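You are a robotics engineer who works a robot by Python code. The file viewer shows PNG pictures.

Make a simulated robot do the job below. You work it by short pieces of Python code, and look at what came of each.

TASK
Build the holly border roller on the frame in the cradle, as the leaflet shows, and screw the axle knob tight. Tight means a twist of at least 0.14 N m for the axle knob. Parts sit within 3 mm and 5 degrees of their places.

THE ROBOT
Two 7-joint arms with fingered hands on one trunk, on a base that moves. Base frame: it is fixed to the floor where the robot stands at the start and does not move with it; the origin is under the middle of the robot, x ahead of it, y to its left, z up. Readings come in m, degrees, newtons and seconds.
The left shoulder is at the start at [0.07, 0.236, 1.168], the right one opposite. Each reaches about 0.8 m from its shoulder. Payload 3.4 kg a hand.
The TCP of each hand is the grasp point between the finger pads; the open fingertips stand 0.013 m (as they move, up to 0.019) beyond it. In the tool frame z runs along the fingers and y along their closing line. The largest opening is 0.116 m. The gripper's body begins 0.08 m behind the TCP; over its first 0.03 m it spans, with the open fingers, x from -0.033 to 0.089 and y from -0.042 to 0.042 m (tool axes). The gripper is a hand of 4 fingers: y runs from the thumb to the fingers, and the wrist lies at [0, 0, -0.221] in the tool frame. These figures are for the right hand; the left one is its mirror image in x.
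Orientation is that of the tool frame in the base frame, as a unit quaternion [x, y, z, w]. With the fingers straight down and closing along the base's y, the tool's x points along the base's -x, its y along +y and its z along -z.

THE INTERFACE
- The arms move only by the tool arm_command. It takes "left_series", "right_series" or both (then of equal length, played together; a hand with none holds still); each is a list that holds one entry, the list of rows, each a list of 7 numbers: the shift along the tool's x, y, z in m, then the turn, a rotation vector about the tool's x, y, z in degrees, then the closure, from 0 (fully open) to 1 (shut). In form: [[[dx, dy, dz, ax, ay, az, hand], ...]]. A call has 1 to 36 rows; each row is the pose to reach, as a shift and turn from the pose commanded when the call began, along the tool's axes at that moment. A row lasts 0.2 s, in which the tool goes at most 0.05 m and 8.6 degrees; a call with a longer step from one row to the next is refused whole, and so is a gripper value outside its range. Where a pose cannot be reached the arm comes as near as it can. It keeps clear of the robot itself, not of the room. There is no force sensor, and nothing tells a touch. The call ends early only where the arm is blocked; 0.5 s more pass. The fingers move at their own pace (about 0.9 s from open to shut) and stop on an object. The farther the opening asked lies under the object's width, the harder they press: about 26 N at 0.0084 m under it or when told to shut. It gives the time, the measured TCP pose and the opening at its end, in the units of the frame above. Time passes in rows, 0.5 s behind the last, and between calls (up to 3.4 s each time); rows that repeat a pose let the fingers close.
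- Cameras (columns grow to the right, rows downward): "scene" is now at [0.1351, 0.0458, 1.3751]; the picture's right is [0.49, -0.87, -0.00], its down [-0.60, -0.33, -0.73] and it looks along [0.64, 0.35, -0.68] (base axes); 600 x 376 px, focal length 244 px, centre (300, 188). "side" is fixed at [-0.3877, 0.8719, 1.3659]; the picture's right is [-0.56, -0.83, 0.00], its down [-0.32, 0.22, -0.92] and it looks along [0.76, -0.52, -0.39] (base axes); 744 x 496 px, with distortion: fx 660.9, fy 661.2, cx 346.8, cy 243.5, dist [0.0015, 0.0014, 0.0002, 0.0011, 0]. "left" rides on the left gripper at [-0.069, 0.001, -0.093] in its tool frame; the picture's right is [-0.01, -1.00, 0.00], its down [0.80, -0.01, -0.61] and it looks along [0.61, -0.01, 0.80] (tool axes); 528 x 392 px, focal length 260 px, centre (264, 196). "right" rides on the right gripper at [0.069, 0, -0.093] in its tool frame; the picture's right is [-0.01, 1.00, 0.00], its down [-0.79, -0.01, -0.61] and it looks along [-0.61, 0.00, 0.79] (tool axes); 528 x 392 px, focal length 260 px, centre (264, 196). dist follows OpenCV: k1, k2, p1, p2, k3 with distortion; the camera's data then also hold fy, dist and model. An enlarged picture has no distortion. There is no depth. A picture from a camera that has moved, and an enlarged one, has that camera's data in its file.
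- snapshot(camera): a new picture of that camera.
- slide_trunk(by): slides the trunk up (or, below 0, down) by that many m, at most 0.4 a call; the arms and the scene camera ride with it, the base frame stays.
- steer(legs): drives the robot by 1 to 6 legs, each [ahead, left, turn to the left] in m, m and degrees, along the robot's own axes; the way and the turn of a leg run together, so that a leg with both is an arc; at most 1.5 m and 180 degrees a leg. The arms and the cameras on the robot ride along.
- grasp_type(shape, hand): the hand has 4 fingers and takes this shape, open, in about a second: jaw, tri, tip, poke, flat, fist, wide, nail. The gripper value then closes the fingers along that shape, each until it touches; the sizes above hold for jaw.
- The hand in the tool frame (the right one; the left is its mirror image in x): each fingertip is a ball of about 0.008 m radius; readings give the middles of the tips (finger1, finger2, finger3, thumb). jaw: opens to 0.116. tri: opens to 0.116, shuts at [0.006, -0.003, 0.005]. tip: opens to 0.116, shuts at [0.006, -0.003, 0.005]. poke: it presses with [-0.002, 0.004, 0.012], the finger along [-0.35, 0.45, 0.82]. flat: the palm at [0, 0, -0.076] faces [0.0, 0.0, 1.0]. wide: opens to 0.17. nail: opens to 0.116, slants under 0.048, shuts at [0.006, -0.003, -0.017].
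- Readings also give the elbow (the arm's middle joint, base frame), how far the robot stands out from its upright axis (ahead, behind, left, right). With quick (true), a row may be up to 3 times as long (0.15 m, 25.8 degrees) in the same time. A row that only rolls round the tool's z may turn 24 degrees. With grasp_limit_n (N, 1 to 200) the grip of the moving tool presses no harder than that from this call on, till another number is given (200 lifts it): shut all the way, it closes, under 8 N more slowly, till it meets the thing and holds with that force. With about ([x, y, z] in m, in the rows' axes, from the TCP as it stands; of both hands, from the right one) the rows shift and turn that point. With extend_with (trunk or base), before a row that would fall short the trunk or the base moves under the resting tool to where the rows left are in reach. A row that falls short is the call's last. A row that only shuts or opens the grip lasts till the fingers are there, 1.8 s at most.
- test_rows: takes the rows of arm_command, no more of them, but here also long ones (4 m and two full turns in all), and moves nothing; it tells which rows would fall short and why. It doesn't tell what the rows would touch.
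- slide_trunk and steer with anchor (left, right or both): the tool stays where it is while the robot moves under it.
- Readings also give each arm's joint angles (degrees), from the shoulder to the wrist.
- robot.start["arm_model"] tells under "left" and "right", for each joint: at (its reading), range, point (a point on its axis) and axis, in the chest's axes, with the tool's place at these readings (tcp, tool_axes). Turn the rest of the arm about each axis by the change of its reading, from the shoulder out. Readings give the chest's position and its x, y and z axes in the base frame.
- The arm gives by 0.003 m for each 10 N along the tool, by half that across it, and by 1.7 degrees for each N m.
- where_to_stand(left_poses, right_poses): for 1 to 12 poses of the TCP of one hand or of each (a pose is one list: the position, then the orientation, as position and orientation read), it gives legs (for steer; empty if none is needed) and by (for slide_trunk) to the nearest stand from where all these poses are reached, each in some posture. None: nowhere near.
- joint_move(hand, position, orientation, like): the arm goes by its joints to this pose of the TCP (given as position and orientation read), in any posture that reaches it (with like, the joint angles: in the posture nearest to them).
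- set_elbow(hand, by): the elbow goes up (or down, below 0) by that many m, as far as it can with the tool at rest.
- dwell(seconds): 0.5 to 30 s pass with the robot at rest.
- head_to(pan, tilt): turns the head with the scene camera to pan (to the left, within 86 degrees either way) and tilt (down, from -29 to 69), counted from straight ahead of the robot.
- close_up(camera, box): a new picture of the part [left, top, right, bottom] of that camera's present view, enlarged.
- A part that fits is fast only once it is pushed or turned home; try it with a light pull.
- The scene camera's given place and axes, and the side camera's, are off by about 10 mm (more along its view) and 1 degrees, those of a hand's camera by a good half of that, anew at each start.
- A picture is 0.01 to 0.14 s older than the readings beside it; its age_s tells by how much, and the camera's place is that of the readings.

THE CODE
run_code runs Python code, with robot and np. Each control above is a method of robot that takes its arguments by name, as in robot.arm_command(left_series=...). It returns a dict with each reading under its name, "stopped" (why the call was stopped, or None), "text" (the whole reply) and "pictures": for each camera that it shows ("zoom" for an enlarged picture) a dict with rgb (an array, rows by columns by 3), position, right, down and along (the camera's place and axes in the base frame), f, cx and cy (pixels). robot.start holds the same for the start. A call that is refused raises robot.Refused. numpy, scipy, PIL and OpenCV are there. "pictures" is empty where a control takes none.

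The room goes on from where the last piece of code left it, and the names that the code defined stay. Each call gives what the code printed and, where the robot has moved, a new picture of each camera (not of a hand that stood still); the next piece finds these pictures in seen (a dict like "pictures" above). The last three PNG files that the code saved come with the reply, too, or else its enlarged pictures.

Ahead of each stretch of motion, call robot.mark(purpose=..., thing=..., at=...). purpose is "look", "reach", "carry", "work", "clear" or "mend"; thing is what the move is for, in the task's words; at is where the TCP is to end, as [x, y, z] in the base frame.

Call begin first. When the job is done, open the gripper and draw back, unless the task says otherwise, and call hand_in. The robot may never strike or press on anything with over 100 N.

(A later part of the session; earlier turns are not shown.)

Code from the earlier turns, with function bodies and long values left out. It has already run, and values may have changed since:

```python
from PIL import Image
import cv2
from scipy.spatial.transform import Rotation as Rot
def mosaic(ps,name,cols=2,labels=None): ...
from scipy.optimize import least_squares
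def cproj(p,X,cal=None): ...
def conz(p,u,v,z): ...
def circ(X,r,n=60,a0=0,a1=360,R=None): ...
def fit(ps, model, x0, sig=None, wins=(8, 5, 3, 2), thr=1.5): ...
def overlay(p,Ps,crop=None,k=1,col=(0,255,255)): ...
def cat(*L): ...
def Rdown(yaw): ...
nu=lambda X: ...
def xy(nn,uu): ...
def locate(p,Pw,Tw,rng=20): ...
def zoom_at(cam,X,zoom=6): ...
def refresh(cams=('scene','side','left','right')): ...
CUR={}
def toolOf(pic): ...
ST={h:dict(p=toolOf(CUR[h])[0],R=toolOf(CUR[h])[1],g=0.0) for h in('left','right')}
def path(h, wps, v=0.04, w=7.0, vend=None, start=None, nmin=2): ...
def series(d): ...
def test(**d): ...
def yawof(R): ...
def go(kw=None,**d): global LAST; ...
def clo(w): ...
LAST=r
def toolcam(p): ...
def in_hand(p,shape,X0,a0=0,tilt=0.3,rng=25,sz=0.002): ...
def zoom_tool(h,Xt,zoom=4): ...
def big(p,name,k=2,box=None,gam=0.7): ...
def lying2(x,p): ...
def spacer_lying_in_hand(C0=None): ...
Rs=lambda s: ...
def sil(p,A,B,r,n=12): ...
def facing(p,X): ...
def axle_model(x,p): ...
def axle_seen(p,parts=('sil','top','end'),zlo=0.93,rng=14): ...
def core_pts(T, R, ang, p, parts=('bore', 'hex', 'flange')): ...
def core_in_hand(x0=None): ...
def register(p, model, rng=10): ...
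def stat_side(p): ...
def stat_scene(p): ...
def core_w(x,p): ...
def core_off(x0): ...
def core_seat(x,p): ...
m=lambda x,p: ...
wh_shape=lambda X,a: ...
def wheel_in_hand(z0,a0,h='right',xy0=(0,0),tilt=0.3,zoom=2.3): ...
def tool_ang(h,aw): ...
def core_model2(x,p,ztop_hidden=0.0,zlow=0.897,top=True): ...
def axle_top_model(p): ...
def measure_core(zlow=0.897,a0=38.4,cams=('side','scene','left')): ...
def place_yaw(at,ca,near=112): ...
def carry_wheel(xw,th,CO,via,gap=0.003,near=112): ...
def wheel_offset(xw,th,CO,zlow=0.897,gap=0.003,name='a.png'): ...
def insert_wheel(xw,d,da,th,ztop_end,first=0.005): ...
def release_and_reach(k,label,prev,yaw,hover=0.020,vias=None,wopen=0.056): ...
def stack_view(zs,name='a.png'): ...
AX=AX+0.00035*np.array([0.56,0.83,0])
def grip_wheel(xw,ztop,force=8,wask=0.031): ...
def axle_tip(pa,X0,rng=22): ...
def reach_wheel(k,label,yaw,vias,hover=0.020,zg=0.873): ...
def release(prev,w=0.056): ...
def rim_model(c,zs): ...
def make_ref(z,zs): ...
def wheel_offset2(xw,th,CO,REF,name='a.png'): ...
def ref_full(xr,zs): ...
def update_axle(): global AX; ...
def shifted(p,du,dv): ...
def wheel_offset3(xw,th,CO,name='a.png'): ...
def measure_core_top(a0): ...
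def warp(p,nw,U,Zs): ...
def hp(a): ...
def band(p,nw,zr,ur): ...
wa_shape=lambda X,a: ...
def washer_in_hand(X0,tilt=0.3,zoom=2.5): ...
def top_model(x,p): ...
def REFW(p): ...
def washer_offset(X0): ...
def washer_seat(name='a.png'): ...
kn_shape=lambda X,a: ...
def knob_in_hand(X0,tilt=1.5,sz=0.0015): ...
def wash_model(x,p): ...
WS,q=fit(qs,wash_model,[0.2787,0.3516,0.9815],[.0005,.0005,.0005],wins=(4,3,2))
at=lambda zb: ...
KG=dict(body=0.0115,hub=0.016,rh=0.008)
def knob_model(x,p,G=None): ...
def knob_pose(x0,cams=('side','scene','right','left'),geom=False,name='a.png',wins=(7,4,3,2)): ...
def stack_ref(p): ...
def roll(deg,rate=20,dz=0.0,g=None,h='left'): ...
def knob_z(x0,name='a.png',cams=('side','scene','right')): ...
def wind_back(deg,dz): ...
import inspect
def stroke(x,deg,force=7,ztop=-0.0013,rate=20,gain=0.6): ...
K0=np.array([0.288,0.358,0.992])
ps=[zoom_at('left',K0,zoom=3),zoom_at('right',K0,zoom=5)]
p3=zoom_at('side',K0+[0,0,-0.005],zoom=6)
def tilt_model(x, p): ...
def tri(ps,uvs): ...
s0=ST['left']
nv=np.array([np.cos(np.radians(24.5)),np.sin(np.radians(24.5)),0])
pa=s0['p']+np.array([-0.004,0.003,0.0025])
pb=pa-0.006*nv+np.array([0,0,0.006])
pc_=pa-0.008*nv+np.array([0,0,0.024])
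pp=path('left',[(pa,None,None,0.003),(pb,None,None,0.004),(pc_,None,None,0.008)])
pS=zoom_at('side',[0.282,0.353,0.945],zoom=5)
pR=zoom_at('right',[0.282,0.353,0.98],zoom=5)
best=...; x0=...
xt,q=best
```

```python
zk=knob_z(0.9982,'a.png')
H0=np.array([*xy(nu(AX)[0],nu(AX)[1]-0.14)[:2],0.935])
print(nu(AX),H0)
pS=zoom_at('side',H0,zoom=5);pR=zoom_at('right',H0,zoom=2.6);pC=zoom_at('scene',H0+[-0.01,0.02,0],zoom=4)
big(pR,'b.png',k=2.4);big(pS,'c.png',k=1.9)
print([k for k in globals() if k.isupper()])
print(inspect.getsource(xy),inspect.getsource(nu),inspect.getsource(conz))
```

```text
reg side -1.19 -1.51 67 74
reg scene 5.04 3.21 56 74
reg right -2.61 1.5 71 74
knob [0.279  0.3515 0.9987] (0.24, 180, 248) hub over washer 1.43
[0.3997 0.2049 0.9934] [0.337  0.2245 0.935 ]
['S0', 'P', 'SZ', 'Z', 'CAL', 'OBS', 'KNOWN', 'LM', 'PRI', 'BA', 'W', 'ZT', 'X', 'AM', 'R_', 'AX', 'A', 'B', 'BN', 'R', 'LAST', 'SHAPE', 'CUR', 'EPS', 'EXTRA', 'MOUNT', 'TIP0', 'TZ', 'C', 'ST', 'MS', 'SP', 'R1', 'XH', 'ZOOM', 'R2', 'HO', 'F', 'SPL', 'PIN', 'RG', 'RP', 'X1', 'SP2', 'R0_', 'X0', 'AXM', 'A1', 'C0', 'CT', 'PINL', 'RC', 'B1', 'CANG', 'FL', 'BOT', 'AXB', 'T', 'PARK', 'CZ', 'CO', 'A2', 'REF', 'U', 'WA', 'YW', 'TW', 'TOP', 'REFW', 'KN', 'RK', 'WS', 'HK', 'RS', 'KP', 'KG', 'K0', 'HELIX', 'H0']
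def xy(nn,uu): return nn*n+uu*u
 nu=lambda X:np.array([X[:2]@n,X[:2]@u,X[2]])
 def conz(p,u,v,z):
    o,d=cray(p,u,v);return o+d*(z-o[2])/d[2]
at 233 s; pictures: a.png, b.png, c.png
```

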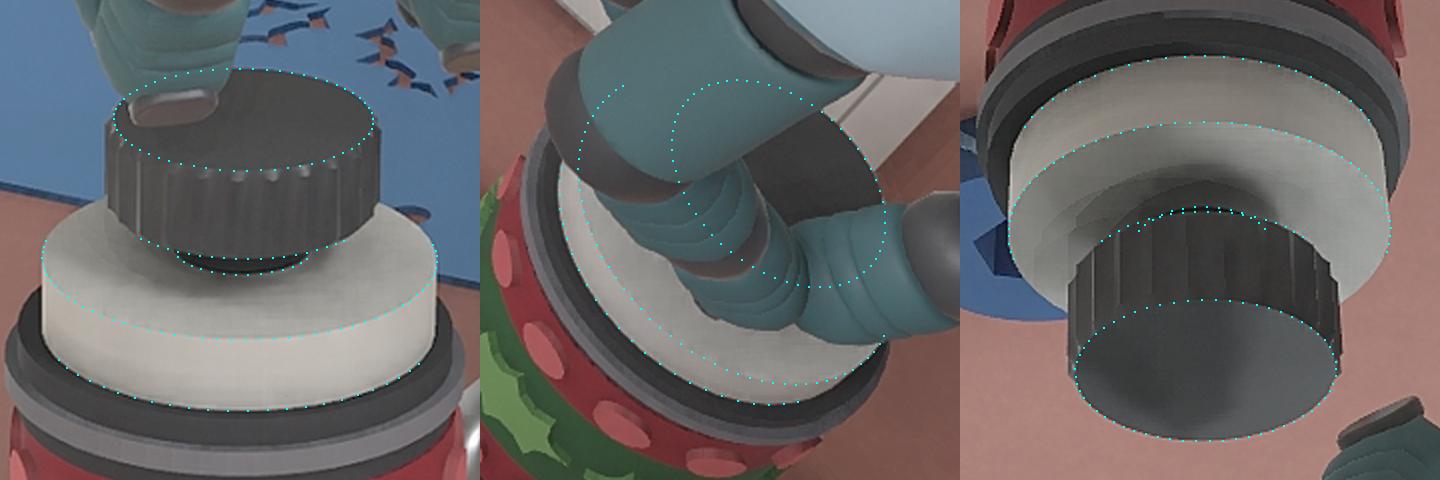

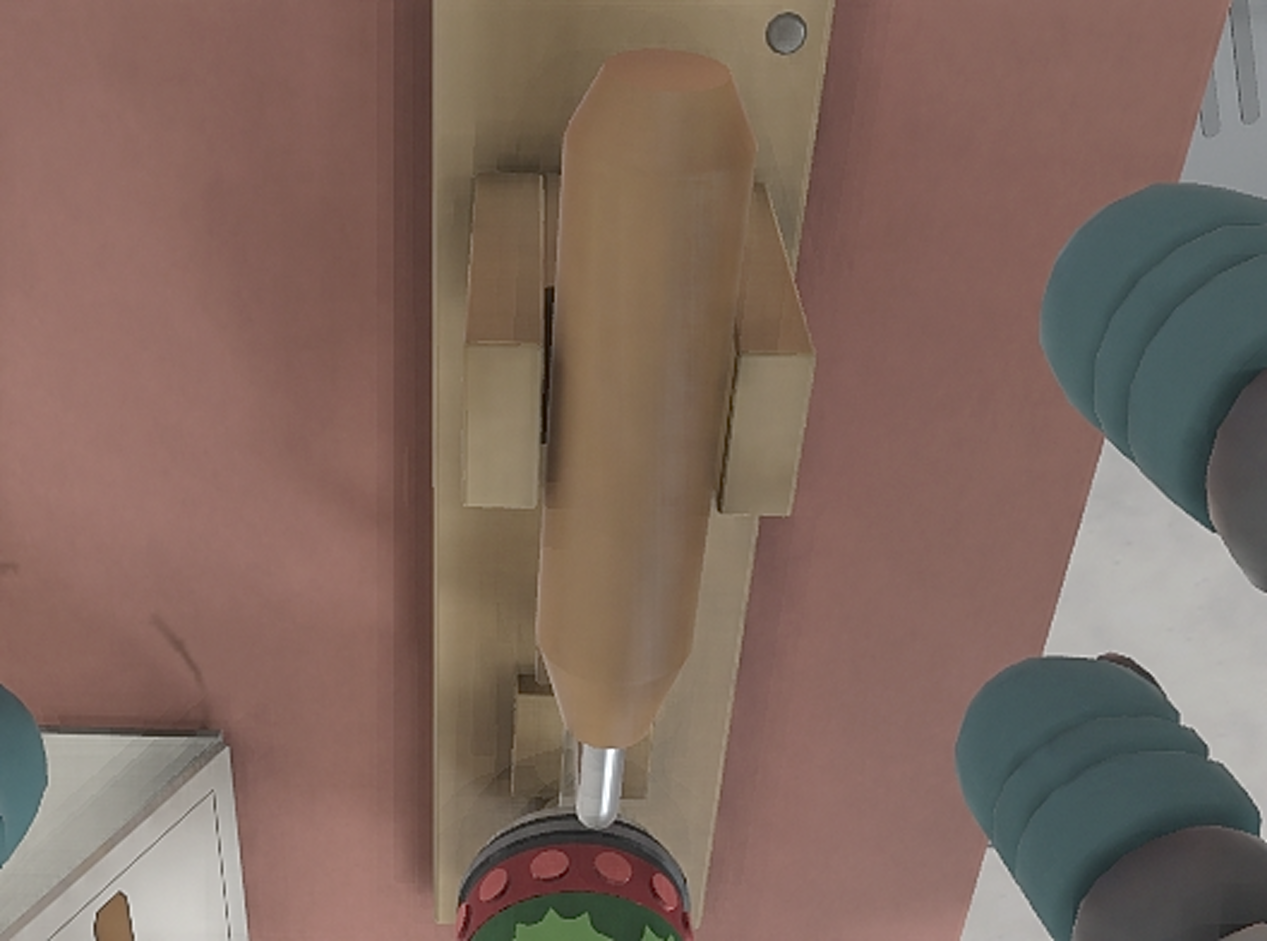

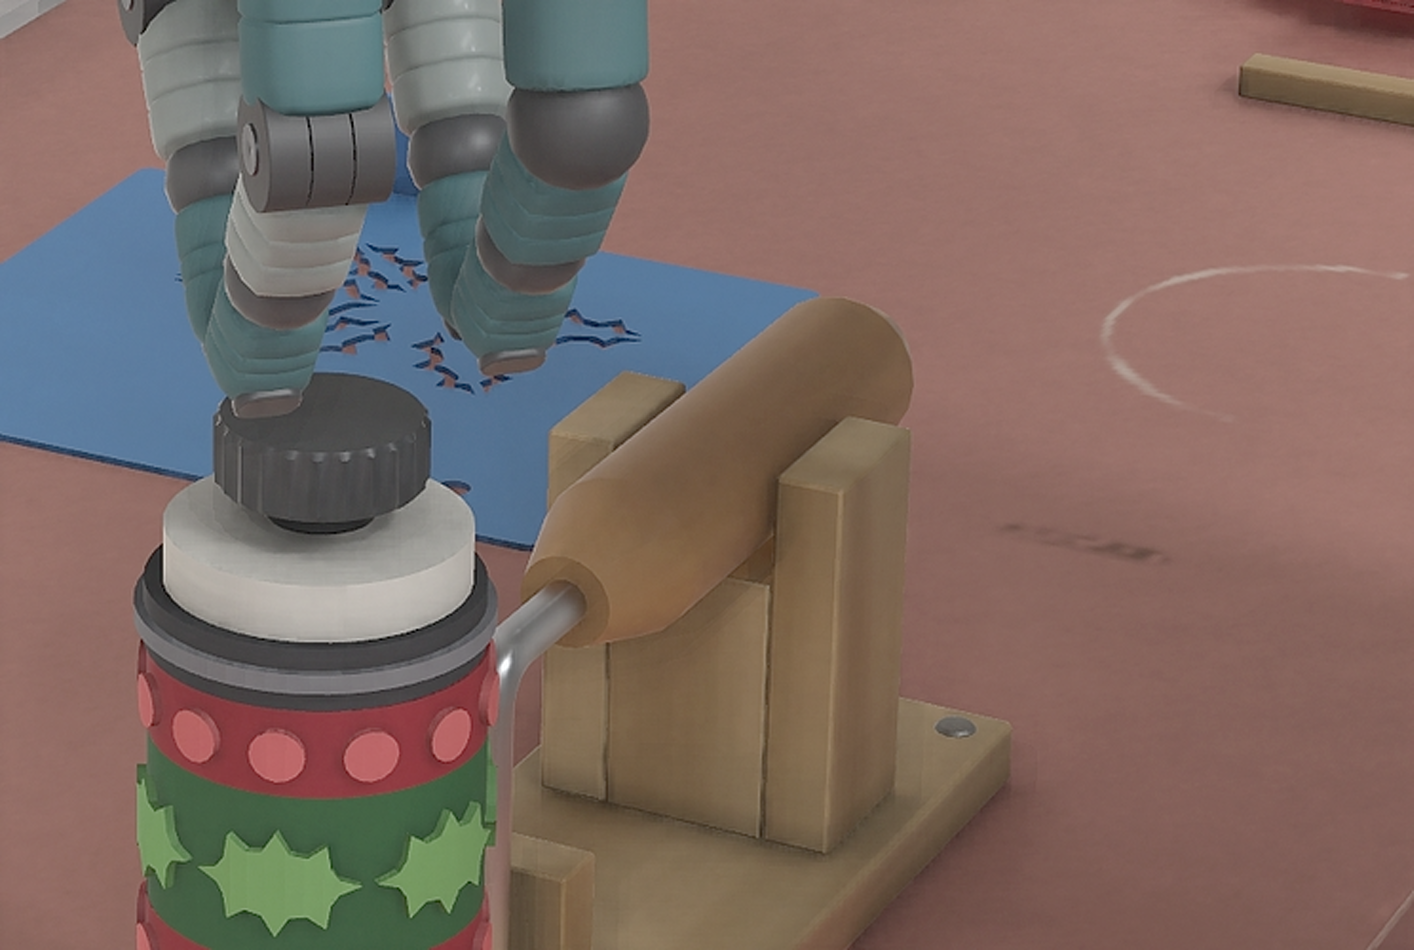

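```python
pairs={'rob near-inner':((779,482),(720,513)),'rob near-outer':((840,490),(791,516)),'rob far-outer':((910,428),(815,350)),'rob far-inner':((853,417),(738,353)),
'wall near-outer':((551,434),(466,506)),'wall far-outer':((625,372),(466,345)),'wall far-inner':((685,381),(541,345))}
A0=nu(AX)
for k_,(a,b) in pairs.items():
    Xp,r=tri([pS,pR],[np.array(a)/1.9,np.array(b)/2.4]);d=nu(Xp);print(k_,((d-A0*[1,1,0])*1000).round(1),r.round(1))
def handle_model(x,p):
    # x: n near, n far, z near, z far, radius
    Pa=np.array([*xy(A0[0]+x[0],A0[1]-0.09),x[2]]);Pb=np.array([*xy(A0[0]+x[1],A0[1]-0.17),x[3]]);d=(Pb-Pa)/np.linalg.norm(Pb-Pa)
    v=p['position']-Pa;v-=d*(v@d);D=np.linalg.norm(v);v/=D;w=np.cross(d,v);c=x[4]/D;s=np.sqrt(1-c*c)
    L=[];T=[]
    for sg in(1,-1):
        for t in np.linspace(0,1,24): L.append(Pa+(Pb-Pa)*t+x[4]*(c*v+sg*s*w));T.append(d)
    return np.array(L),np.array(T)
xh,q=fit([pS,pR,pC],handle_model,[0,0,0.933,0.933,0.015],[.002,.002,.004,.004,.002],wins=(12,8,5,3,2));print(xh,q)
print('far end',(nu(conz(pR,665/2.4,72/2.4,xh[3]))-A0*[1,1,0])*1000,'taper start',(nu(conz(pR,566/2.4,135/2.4,xh[3]))-A0*[1,1,0])*1000,(nu(conz(pR,756/2.4,145/2.4,xh[3]))-A0*[1,1,0])*1000)
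print('near taper',(nu(conz(pR,537/2.4,640/2.4,xh[2]))-A0*[1,1,0])*1000,(nu(conz(pR,692/2.4,650/2.4,xh[2]))-A0*[1,1,0])*1000)
mosaic([overlay(p,handle_model(xh,p)[0]) for p in (pS,pR,pC)],'a.png',2)
```

```text
rob near-inner [ -14.5 -135.4  938.8] [-0.6 -0.1  0.7 -0.2]
rob near-outer [ -25.6 -135.7  939.6] [ 0.4  0.  -0.4  0.1]
rob far-outer [ -25.1 -165.8  939.3] [ 0.1  0.  -0.1  0. ]
rob far-inner [ -14.3 -165.1  939.4] [-2.  -0.2  2.2 -0.6]
wall near-outer [  27.1 -134.8  938.9] [-0.3 -0.1  0.4 -0.1]
wall far-outer [  27.6 -164.3  939.4] [-0.8 -0.2  0.8 -0.3]
wall far-inner [  16.4 -165.   939.8] [-0.4 -0.1  0.4 -0.2]
Traceback (most recent call last):
  File "code100", line 14, in <module>
    xh,q=fit([pS,pR,pC],handle_model,[0,0,0.933,0.933,0.015],[.002,.002,.004,.004,.002],wins=(12,8,5,3,2));print(xh,q)
         ~~~^^^^^^^^^^^^^^^^^^^^^^^^^^^^^^^^^^^^^^^^^^^^^^^^^^^^^^^^^^^^^^^^^^^^^^^^^^^^^^^^^^^^^^^^^^^^^^
  File "code7", line 53, in fit
    E=[edges(p,*model(x,p),w,thr) for p in ps]
                ~~~~~^^^^^
  File "code100", line 9, in handle_model
    v=p['position']-Pa;v-=d*(v@d);D=np.linalg.norm(v);v/=D;w=np.cross(d,v);c=x[4]/D;s=np.sqrt(1-c*c)
      ~^^^^^^^^^^^^
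TypeError: 'NoneType' object is not subscriptable
at 233 s; pictures: none, as the robot has not moved
```

```python
xh,q=fit([pS,pR],handle_model,[0,0,0.933,0.933,0.015],[.002,.002,.004,.004,.002],wins=(12,8,5,3,2));print(xh,q)
print('far end',(nu(conz(pR,665/2.4,72/2.4,xh[3]))-A0*[1,1,0])*1000,'taper start',(nu(conz(pR,566/2.4,135/2.4,xh[3]))-A0*[1,1,0])*1000,(nu(conz(pR,756/2.4,145/2.4,xh[3]))-A0*[1,1,0])*1000)
print('near taper',(nu(conz(pR,537/2.4,640/2.4,xh[2]))-A0*[1,1,0])*1000,(nu(conz(pR,692/2.4,650/2.4,xh[2]))-A0*[1,1,0])*1000)
mosaic([overlay(p,handle_model(xh,p)[0]) for p in (pS,pR)],'a.png',2)
print(ST['right'],nu(ST['right']['p'])-A0*[1,1,0]); print(toolOf(CUR['right']))
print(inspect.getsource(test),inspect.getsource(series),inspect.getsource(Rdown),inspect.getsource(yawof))
print(yawof(ST['left']['R']),yawof(ST['right']['R']))
```

```text
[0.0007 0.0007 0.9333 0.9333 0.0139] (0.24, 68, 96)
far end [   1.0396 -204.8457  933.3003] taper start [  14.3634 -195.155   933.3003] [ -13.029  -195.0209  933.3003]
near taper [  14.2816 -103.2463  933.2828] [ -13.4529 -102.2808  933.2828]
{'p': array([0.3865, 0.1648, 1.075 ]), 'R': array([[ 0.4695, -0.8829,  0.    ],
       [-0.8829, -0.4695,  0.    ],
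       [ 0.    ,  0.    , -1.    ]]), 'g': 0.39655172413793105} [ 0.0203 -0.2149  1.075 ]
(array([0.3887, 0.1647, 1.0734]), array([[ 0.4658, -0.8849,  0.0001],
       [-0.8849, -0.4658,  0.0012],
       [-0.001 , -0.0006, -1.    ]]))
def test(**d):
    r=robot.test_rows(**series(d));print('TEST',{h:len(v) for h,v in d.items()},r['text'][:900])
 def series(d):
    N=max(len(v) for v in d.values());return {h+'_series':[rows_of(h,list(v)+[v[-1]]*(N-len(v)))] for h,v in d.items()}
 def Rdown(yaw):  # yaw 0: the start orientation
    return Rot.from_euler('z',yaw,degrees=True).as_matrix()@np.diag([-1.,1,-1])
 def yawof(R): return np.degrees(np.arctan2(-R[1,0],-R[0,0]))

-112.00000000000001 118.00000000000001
at 233 s; pictures: a.png
```

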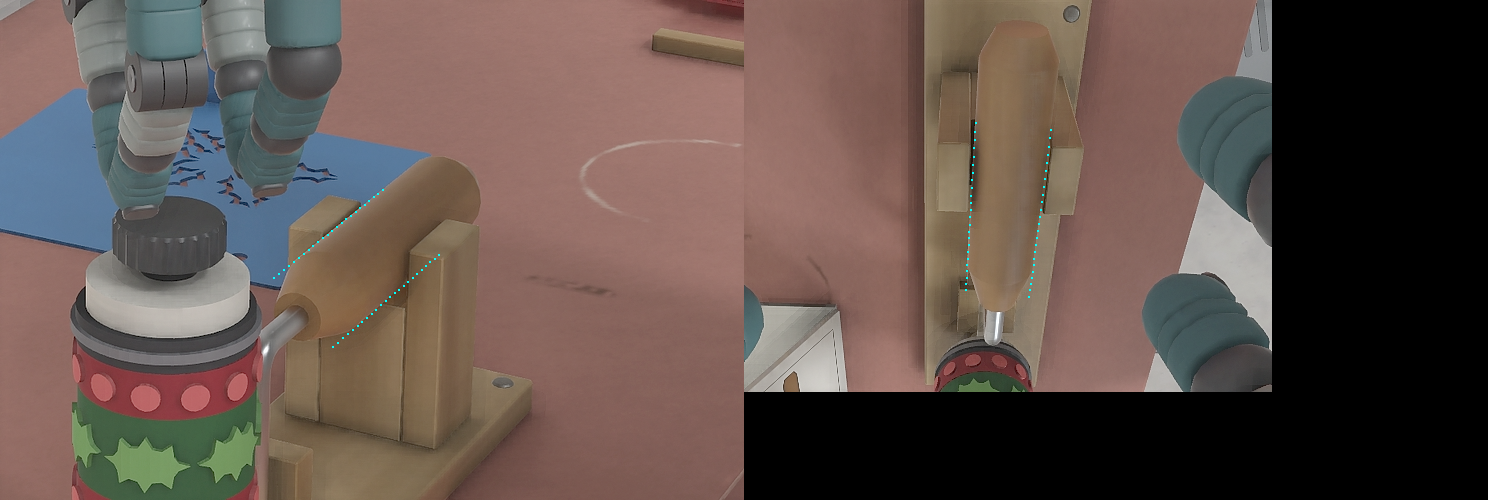

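```python
KC=np.array([0.2791,0.3518,0.9987])
RL=Rdown(-52);pL=np.array([KC[0]+0.0007,KC[1]+0.0013,0.9960])+0.019*RL[:,0]
RR=Rdown(114.5);pRr=np.array([*xy(A0[0]+0.0007-0.0008,A0[1]-0.201),0.9385])
gL=clo(0.044);gR=clo(0.046)
ppL=path('left',[(pL+[0,0,0.022],RL,gL,0.012),(pL,None,None,0.008)],w=8)
ppR=path('right',[(pRr+[0,0,0.045],RR,gR,0.03),(pRr,None,None,0.014)])
print(len(ppL),len(ppR),pL,pRr)
for a in ppL: print(a[0],round(yawof(a[1]),1),round(a[2],2))
test(left=ppL,right=ppR)
```

```text
12 8 [0.2681 0.3681 0.996 ] [0.3622 0.1689 0.9385]
[0.2684 0.3538 1.0217] -108.5 0.98
[0.2684 0.3558 1.0216] -100.8 0.93
[0.2683 0.3577 1.0215] -93.0 0.88
[0.2683 0.3597 1.0214] -85.3 0.83
[0.2683 0.3616 1.0212] -77.5 0.78
[0.2682 0.3636 1.0209] -69.8 0.73
[0.2682 0.3655 1.0203] -62.0 0.68
[0.2681 0.3675 1.0193] -54.3 0.64
[0.2681 0.3681 1.0127] -52.0 0.62
[0.2681 0.3681 1.0049] -52.0 0.62
[0.2681 0.3681 0.9987] -52.0 0.62
[0.2681 0.3681 0.996 ] -52.0 0.62
TEST {'left': 12, 'right': 8} every row is in reach
left fingertips at the last pose, as now bent (base frame): [[0.284, 0.355, 0.993], [0.258, 0.383, 0.994], [0.25, 0.377, 0.991], [0.275, 0.348, 0.993]]
right fingertips at the last pose, as now bent (base frame): [[0.332, 0.134, 0.935], [0.316, 0.169, 0.934], [0.393, 0.204, 0.934], [0.409, 0.17, 0.934]]
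at 233 s; pictures: scene, side
```

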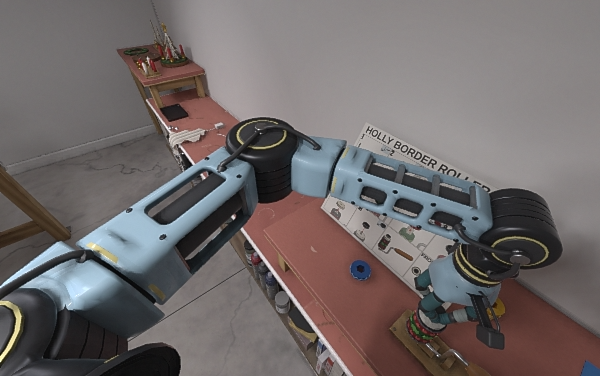

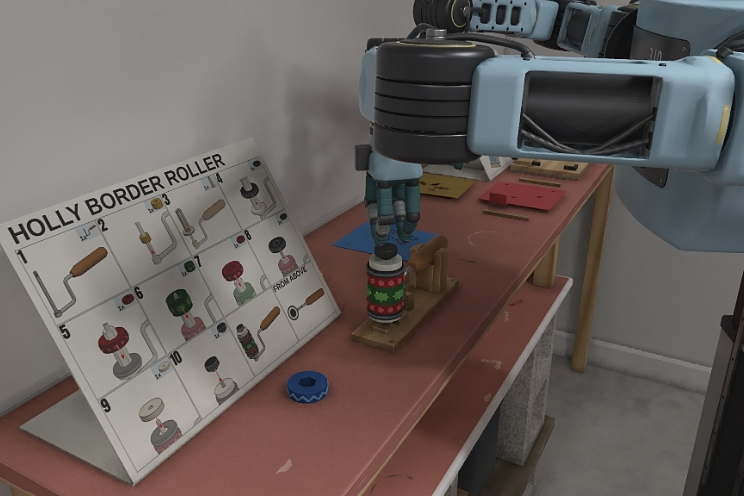

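```python
RIB0={c:zoom_at(c,AX,zoom=6) for c in('side','right')}
robot.mark(purpose='reach',thing='frame handle and axle knob',at=[float(v) for v in pL])
go(left=ppL,right=ppR)
x,q,ov=knob_in_hand([-0.019,0,-0.0015],tilt=0.3);print('in hand',(x[:3]*1000).round(2),q)
pR=zoom_tool('right',[-0.019,0,0.004],zoom=2.2)
xh2,q=fit([pR],handle_model,[0.0007,0.0007,0.9333,0.9333,0.0139],[.002,.002,.0005,.0005,.0002],wins=(12,8,5,3,2));print(xh2,q)
pr,Rr=toolOf(CUR['right']);print('right tcp n,u,z',((nu(pr)-A0*[1,1,0])*1000).round(1))
mosaic([ov,overlay(pR,handle_model(xh2,pR)[0])],'a.png',2)
big(zoom_at('side',[0.31,0.28,0.96],zoom=3.5),'b.png',k=1.8)
```

```text
t 236.1 stopped None chest [-0.0536, 0.1056, 1.2533]
left aim [0.2681 0.3681 0.996 ] read-aim [-0.3 -0.3  2.3] cam-aim [-0.2  1.2  0.9] rot [-0.    0.03  0.1 ] w 0.043 q [90.1, 5.7, -95.8, 88.8, -89.8, 84.2, -106.4]
  tips [[-0.0186, 0.029, 0.0043], [0.0193, 0.0306, 0.0056], [0.0183, -0.03, 0.0054], [-0.0187, -0.0303, 0.0048]]
right aim [0.3622 0.1689 0.9385] read-aim [ 1.3 -0.2 -0.8] cam-aim [ 1.4  0.4 -1.4] rot [-0.13  0.15  0.2 ] w 0.0467 q [85.9, 79.1, -106.2, 134.9, -105.0, 76.5, 80.6]
  tips [[0.019, 0.0317, 0.0045], [-0.0188, 0.0315, 0.0047], [-0.0195, -0.0307, 0.0041], [0.0194, -0.0313, 0.0038]]
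in hand [-20.26  -1.58  -1.7 ] (0.23, 53, 60)
[0.0008 0.     0.9332 0.9376 0.0137] (0.25, 29, 48)
right tcp n,u,z [   1.4 -201.2  937.1]
at 236 s; pictures: scene, right, left, side, a.png, b.png
```

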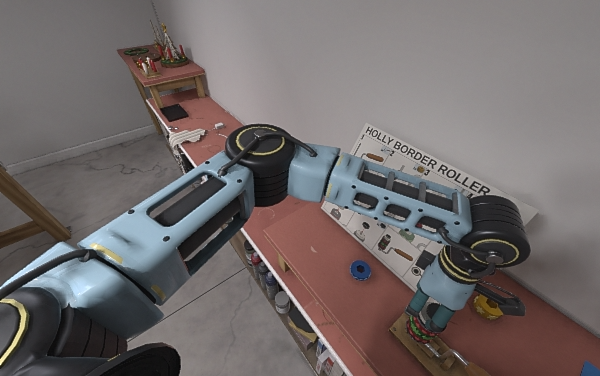

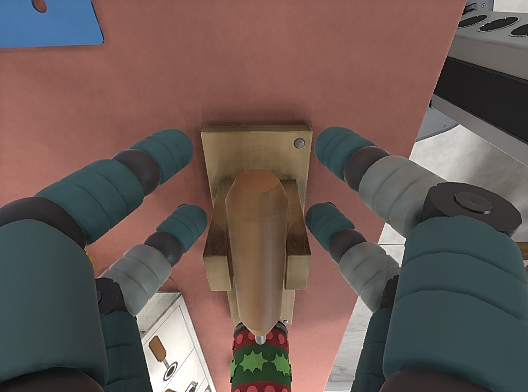

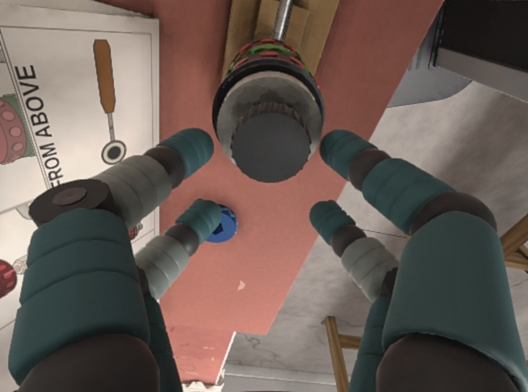

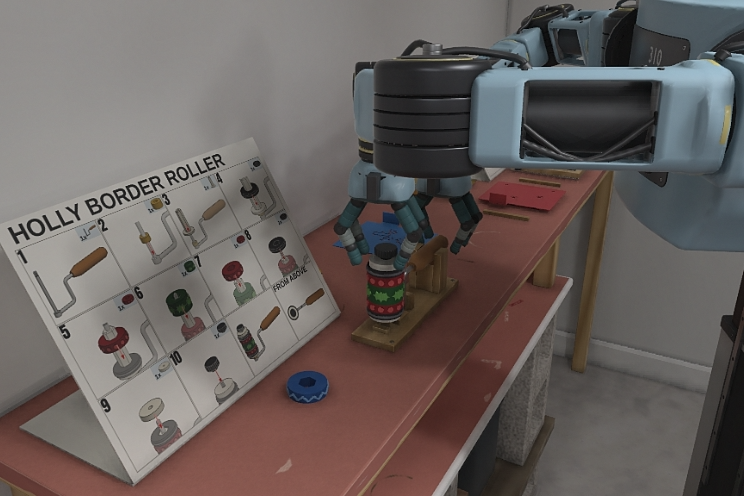

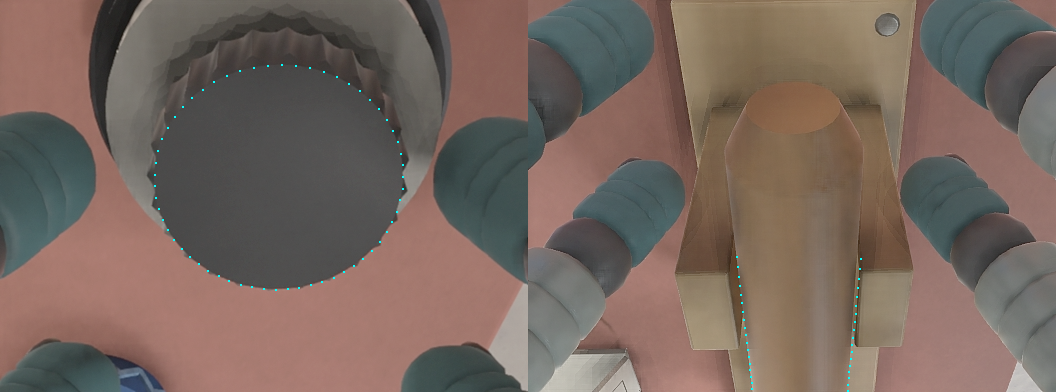

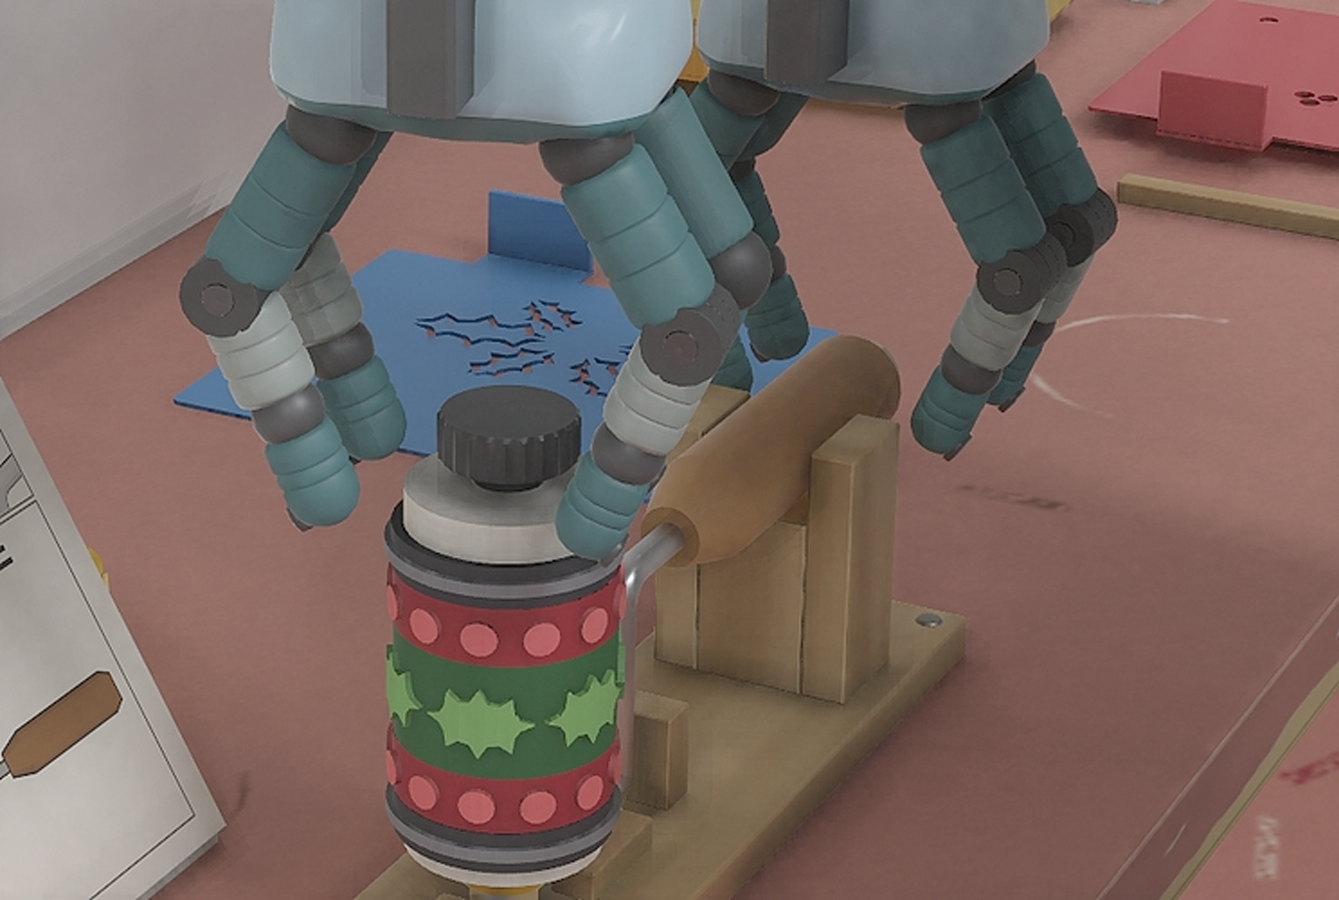

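```python
robot.mark(purpose='work',thing='frame handle (steadied for the axle knob)',at=[float(v) for v in pRr])
s0=ST['left'];p1=s0['p']+s0['R']@np.array([(x[0]+0.019)*0.8,x[1]*0.8,0])
sR=ST['right']
go(kw=dict(grasp_limit_n=22),left=[((s0['p']+p1)/2,s0['R'],clo(0.041)),(p1,s0['R'],clo(0.039)),(p1,s0['R'],clo(0.039))],right=[(sR['p'],sR['R'],clo(0.034)),(sR['p'],sR['R'],clo(0.025)),(sR['p'],sR['R'],clo(0.019))])
x,q,ov=knob_in_hand([-0.019,0,-0.0015],tilt=0.3);print('in hand',(x[:3]*1000).round(2),q)
pS=zoom_at('side',[0.282,0.353,0.945],zoom=5)
xt,q=fit([pS],tilt_model,[*WS,0,0],[.002,.002,.002,1,1],wins=(7,4,3,2));print(xt,q)
mosaic([ov,zoom_tool('right',[-0.019,0,0.004],zoom=2.2)],'a.png',2)
```

```text
t 238.3 stopped None chest [-0.0537, 0.1055, 1.2533]
left aim [0.2677 0.3665 0.996 ] read-aim [-0.8 -1.8  3.1] cam-aim [-0.1 -0.4  3. ] rot [-0.02 -0.09  0.06] w 0.0394 q [90.2, 5.6, -95.7, 89.0, -89.8, 84.3, -106.1]
  tips [[-0.0189, 0.0274, 0.005], [0.0196, 0.0269, 0.004], [0.0189, -0.0288, 0.005], [-0.0187, -0.0286, 0.0042]]
right aim [0.3622 0.1689 0.9385] read-aim [ 1.3 -0.2 -0.3] cam-aim [ 1.4  0.4 -0.9] rot [-0.09  0.16  0.19] w 0.0199 q [85.9, 79.2, -106.1, 134.9, -105.0, 76.5, 80.5]
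  tips [[0.0186, 0.0133, 0.0039], [-0.019, 0.0207, 0.0054], [-0.0191, -0.0212, 0.0057], [0.0192, -0.0158, 0.0044]]
in hand [-18.9    0.2   -0.88] (0.2, 53, 60)
[ 0.2793  0.352   0.9816 -0.1607 -0.3949] (0.26, 148, 170)
at 238 s; pictures: scene, right, left, side, a.png
```

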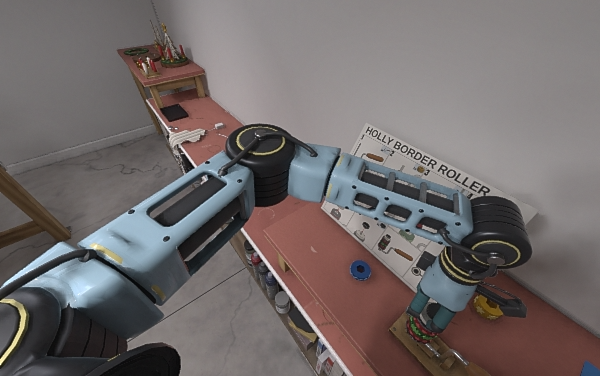

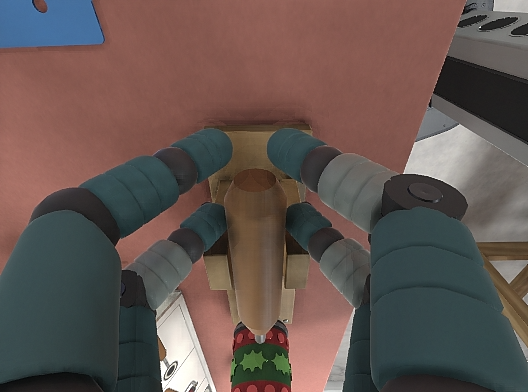

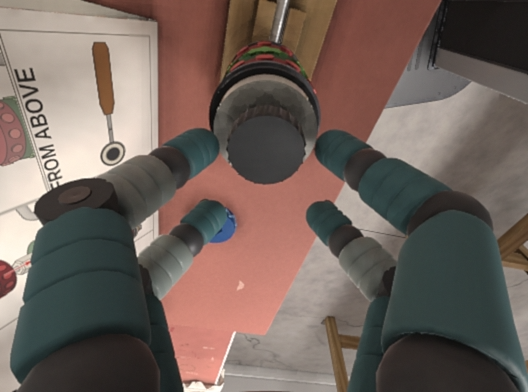

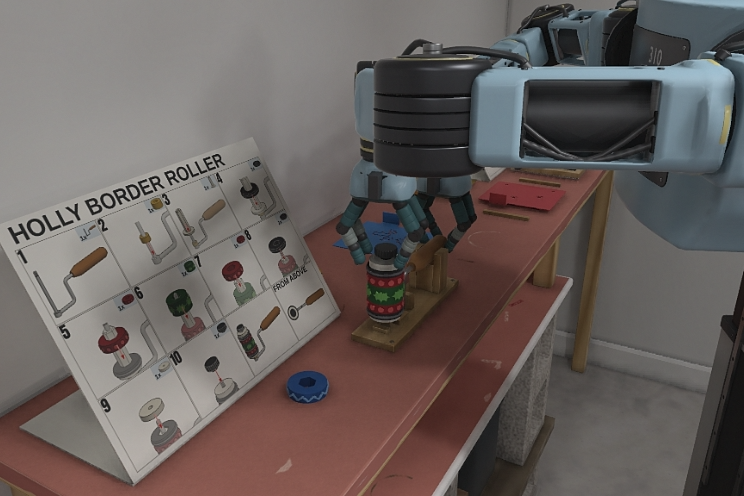

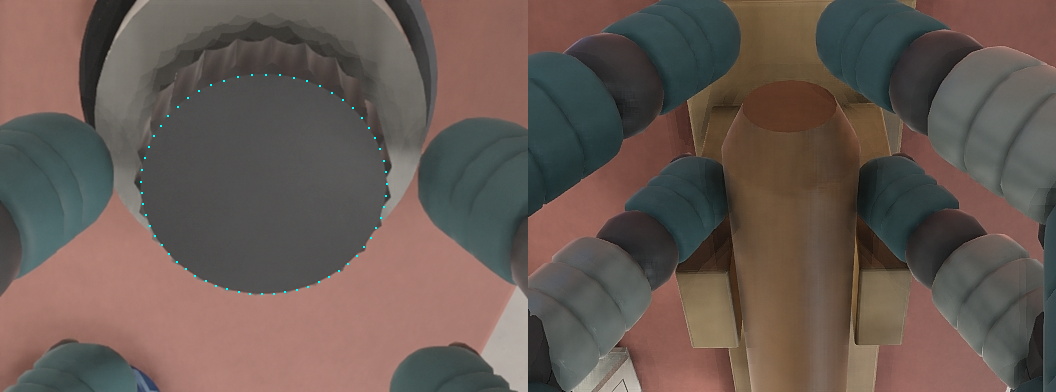

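```python
from scipy.ndimage import map_coordinates, gaussian_filter1d
def ribs():
    p=zoom_at('side',AX,zoom=6)
    m=lambda x,p:knob_model([x[0],x[1],x[2],0,0],p)
    q=dict(p);sh=locate(q,*m(KC,q),rng=16);q.pop('_g',None);q['cx']+=sh[0];q['cy']+=sh[1]
    xk,qq=fit([q],m,KC,[.001,.001,.001],wins=(4,3,2))
    a0=facing(p,KC);an=np.arange(a0-60,a0+60,0.25);zz=np.linspace(0.0003,0.0100,40)
    Pw=np.array([[xk[0]+0.0153*np.cos(np.radians(a)),xk[1]+0.0153*np.sin(np.radians(a)),xk[2]-z] for z in zz for a in an])
    uv=cproj(q,Pw)-0.5;g=p['rgb'].astype(float).mean(2)
    im=map_coordinates(g,[uv[:,1],uv[:,0]],order=1).reshape(len(zz),len(an))
    pr=im[6:].mean(0);pr=pr-gaussian_filter1d(pr,30);w=np.hanning(len(an))
    c=(pr*w*np.exp(-1j*np.radians(an*24))).sum()
    off=cproj(q,xk[None])[0]-cproj(p,KC[None])[0]
    print('ribs: phase',round(-np.degrees(np.angle(c))/24%15,2),'amp',round(abs(c)/w.sum(),2),'knob px shift',off.round(1),qq)
    return dict(im=im,pr=pr,ph=-np.degrees(np.angle(c))/24%15,p=p)
def turn(deg,rate=4,g=None,pre=(),dz=0):
    s0=ST['left'];g=s0['g'] if g is None else g;c=s0['p']+s0['R']@np.array([-0.019,0,0]);N=int(np.ceil(abs(deg)/rate));L=[]
    for k in range(1,N+1):
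        R=s0['R']@Rot.from_euler('z',deg*k/N,degrees=True).as_matrix();L.append((c+R@np.array([0.019,0,0])+[0,0,dz*k/N],R,g))
    return list(pre)+L
RB=[ribs()];YL=[yawof(toolOf(CUR['left'])[1])]
robot.mark(purpose='work',thing='axle knob',at=[float(v) for v in turn(12)[-1][0]])
s0=ST['left'];gK=clo(0.020)
go(kw=dict(grasp_limit_n=200),left=turn(12,g=gK,pre=[(s0['p'],s0['R'],clo(0.030)),(s0['p'],s0['R'],gK)]))
RB.append(ribs());YL.append(yawof(toolOf(CUR['left'])[1]));print('hand yaw',YL,'aim',yawof(ST['left']['R']))
x,q,ov=knob_in_hand([-0.019,0,-0.001],tilt=0.3);print('in hand',(x[:3]*1000).round(2),q)
def showribs(name='b.png'):
    A_=np.vstack([np.vstack([r['im'],np.full((3,r['im'].shape[1]),120)]) for r in RB]);A_=np.clip((A_-25)*4,0,255).astype(np.uint8)
    Image.fromarray(cv2.resize(A_,None,fx=2.5,fy=2.5,interpolation=cv2.INTER_CUBIC)).save(name)
showribs();mosaic([ov,RB[-1]['p']],'a.png',2)
```

```text
ribs: phase 1.03 amp 1.19 knob px shift [-0.  -1.6] (0.22, 80, 94)
t 240.2 stopped None chest [-0.0536, 0.1059, 1.2533]
left aim [0.2711 0.3686 0.996 ] read-aim [-0.5 -1.1  2.8] cam-aim [-1.1  1.1  1.6] rot [ 0.15 -0.31  0.63] w 0.0242 q [90.2, 5.4, -95.7, 88.3, -90.0, 84.2, -118.0]
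  tips [[-0.0193, 0.021, 0.0046], [0.018, 0.0058, -0.0013], [0.019, -0.0069, 0.0005], [-0.019, -0.0214, 0.0041]]
ribs: phase 1.95 amp 0.09 knob px shift [-2.4 -1.8] (0.56, 51, 94)
hand yaw [np.float64(-51.941239641816026), np.float64(-63.37357054614809)] aim -63.999999999999986
in hand [-19.31   0.28  -0.87] (0.21, 50, 60)
at 240 s; pictures: scene, left, side, b.png, a.png
```

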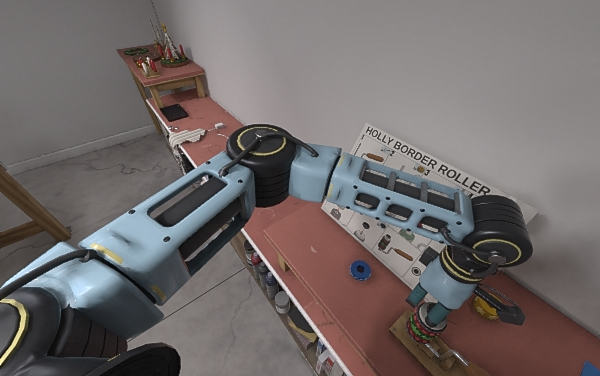

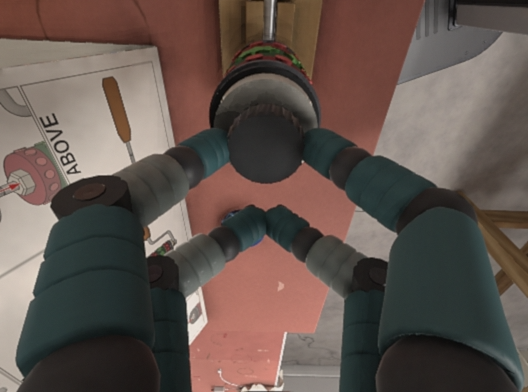

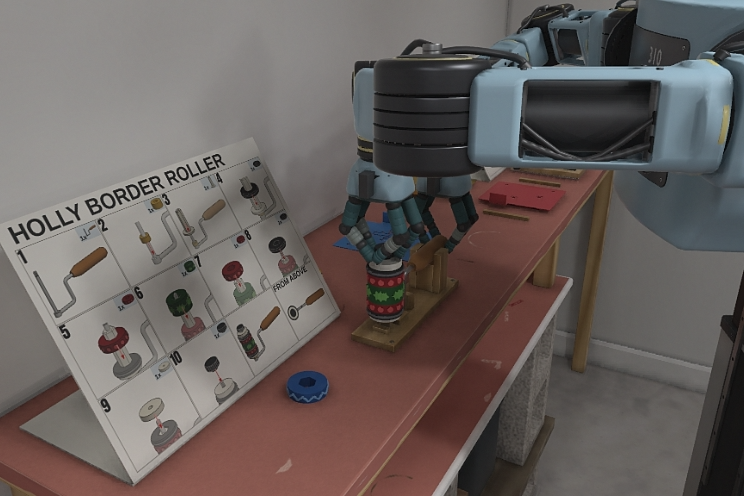

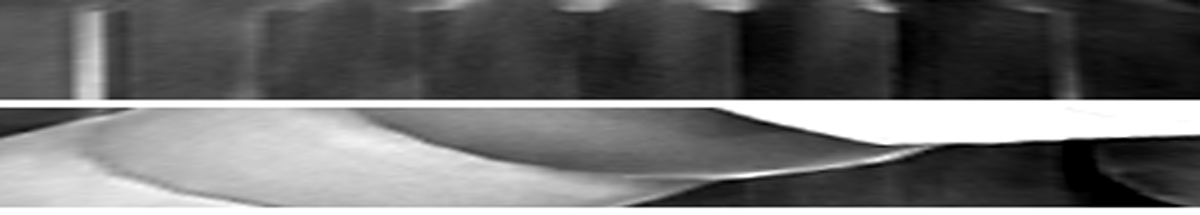

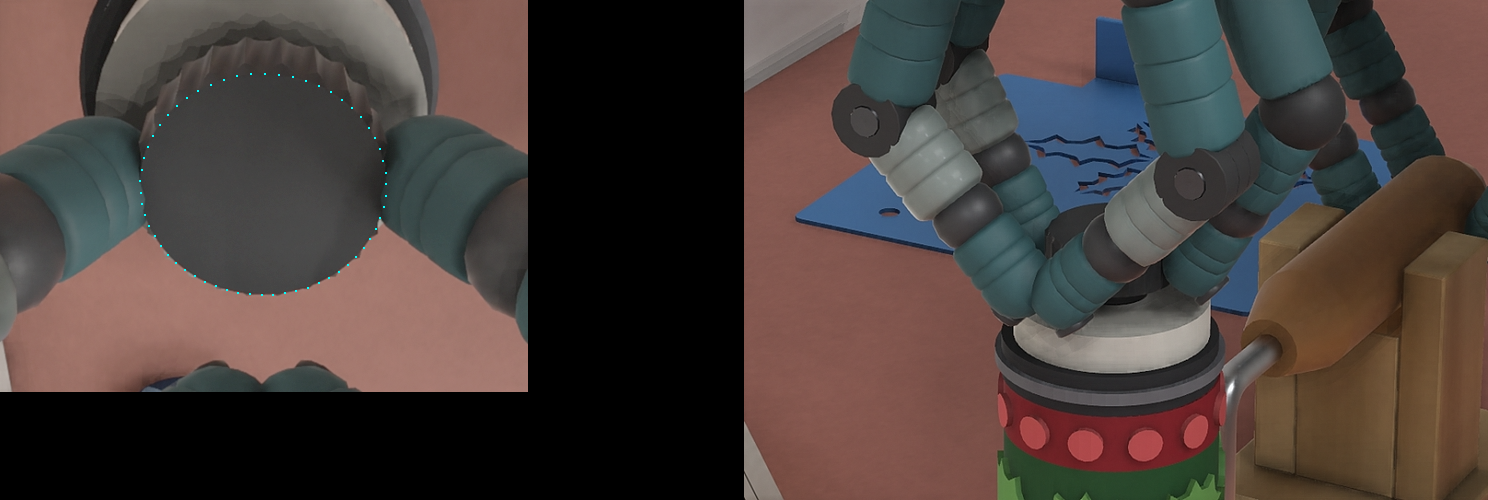

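```python
def ribsL(show=None):
    p=zoom_tool('left',[-0.019,0,0.003],zoom=4.5)
    xk,qq,ov=in_hand(p,kn_shape,[-0.019,0,-0.001],0,tilt=0.05,rng=16,sz=0.001)
    q=toolcam(p);an=np.arange(180-55,180+55,0.25);rr=np.linspace(0.0135,0.0175,41)
    Pw=np.array([[xk[0]+r*np.cos(np.radians(a)),xk[1]+r*np.sin(np.radians(a)),xk[2]+0.0109] for r in rr for a in an])
    uv=cproj(q,Pw)-0.5;g=p['rgb'].astype(float)
    im=np.stack([map_coordinates(g[...,c],[uv[:,1],uv[:,0]],order=1).reshape(len(rr),len(an)) for c in range(3)],-1)
    return dict(im=im,an=an,rr=rr,p=p,xk=xk,R=toolOf(CUR['left'])[1])
LB=[ribsL()]
def showL(name='b.png'):
    A_=np.vstack([np.vstack([r['im'],np.full((3,r['im'].shape[1],3),120)]) for r in LB]);A_=np.clip((A_-20)*3,0,255).astype(np.uint8)
    Image.fromarray(cv2.resize(A_,None,fx=3,fy=3,interpolation=cv2.INTER_CUBIC)).save(name)
showL();big(LB[-1]['p'],'a.png',k=2.2);print(LB[-1]['xk'],facing(RB[0]['p'],KC))
```

```text
[-0.0193  0.0003 -0.0009  0.      0.0248 -0.0035] 142.20177354912965
at 240 s; pictures: b.png, a.png
```

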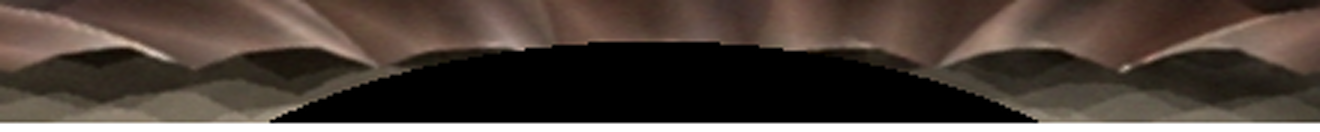

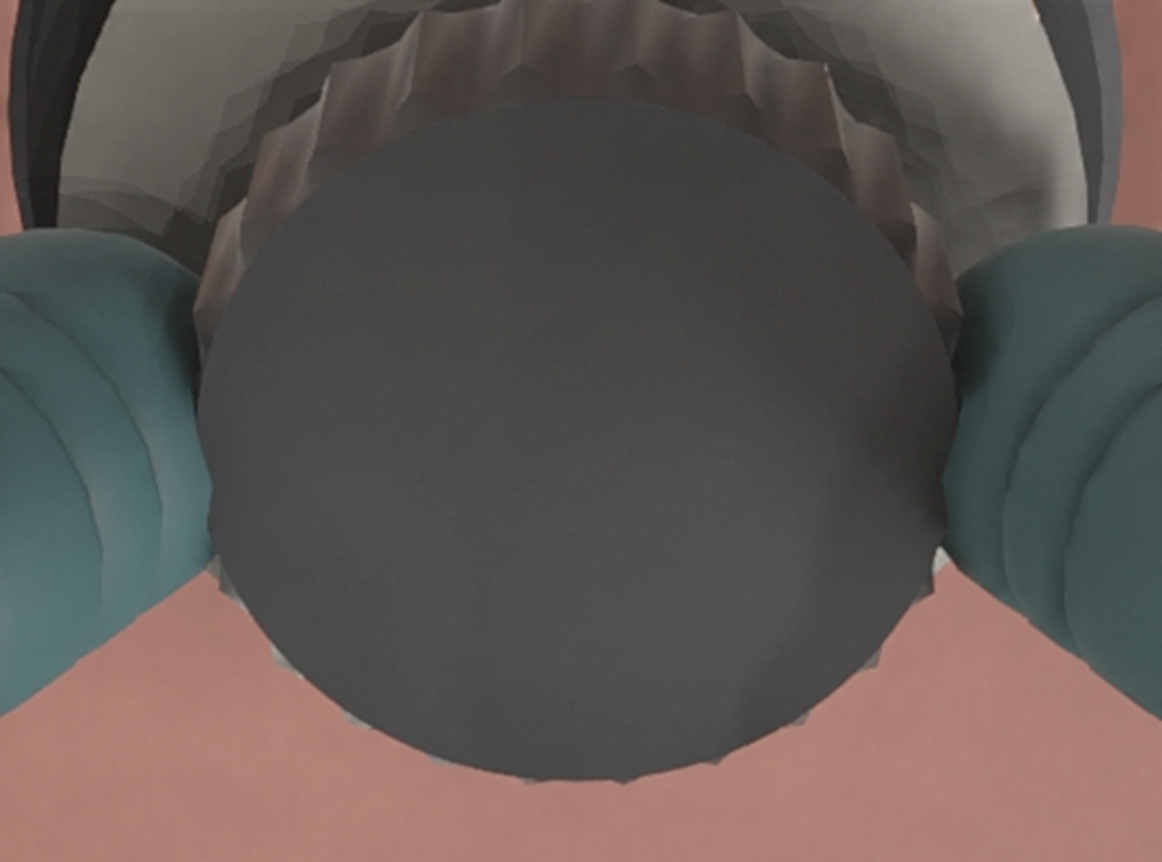

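```python
robot.mark(purpose='work',thing='axle knob',at=[float(v) for v in turn(9)[-1][0]])
go(left=turn(9,rate=3))
YL.append(yawof(toolOf(CUR['left'])[1]));print('hand yaw',YL,'aim',yawof(ST['left']['R']))
LB.append(ribsL());print(LB[-1]['xk'])
showL();big(LB[-1]['p'],'a.png',k=2.2)
pS=zoom_at('side',[0.282,0.353,0.945],zoom=5)
xt,q=fit([pS],tilt_model,[*WS,0,0],[.002,.002,.002,1,1],wins=(7,4,3,2));print(xt,q)
print(LAST['left_orientation'],LAST['right_position'])
```

```text
t 241.5 stopped None chest [-0.0537, 0.1061, 1.2533]
left aim [0.2739 0.3697 0.996 ] read-aim [ 0.3 -0.1  2.3] cam-aim [-1.6 -1.2  2.9] rot [ 0.08 -0.18  0.03] w 0.0237 q [90.1, 4.9, -95.7, 87.4, -90.0, 84.3, -128.1]
  tips [[-0.0193, 0.021, 0.0046], [0.0192, 0.0054, -0.0002], [0.019, -0.0069, 0.0005], [-0.019, -0.0214, 0.0041]]
hand yaw [np.float64(-51.941239641816026), np.float64(-63.37357054614809), np.float64(-72.96635061273433)] aim -72.99999999999999
[-0.0189  0.     -0.0011 -0.     -0.0049 -0.0012]
[ 0.2649  0.3623  0.9905 -1.2776 -2.4515] (0.27, 154, 170)
[0.594, 0.804, 0.002, -0.001] [0.3635, 0.1687, 0.9377]
at 241 s; pictures: scene, left, side, b.png, a.png
```

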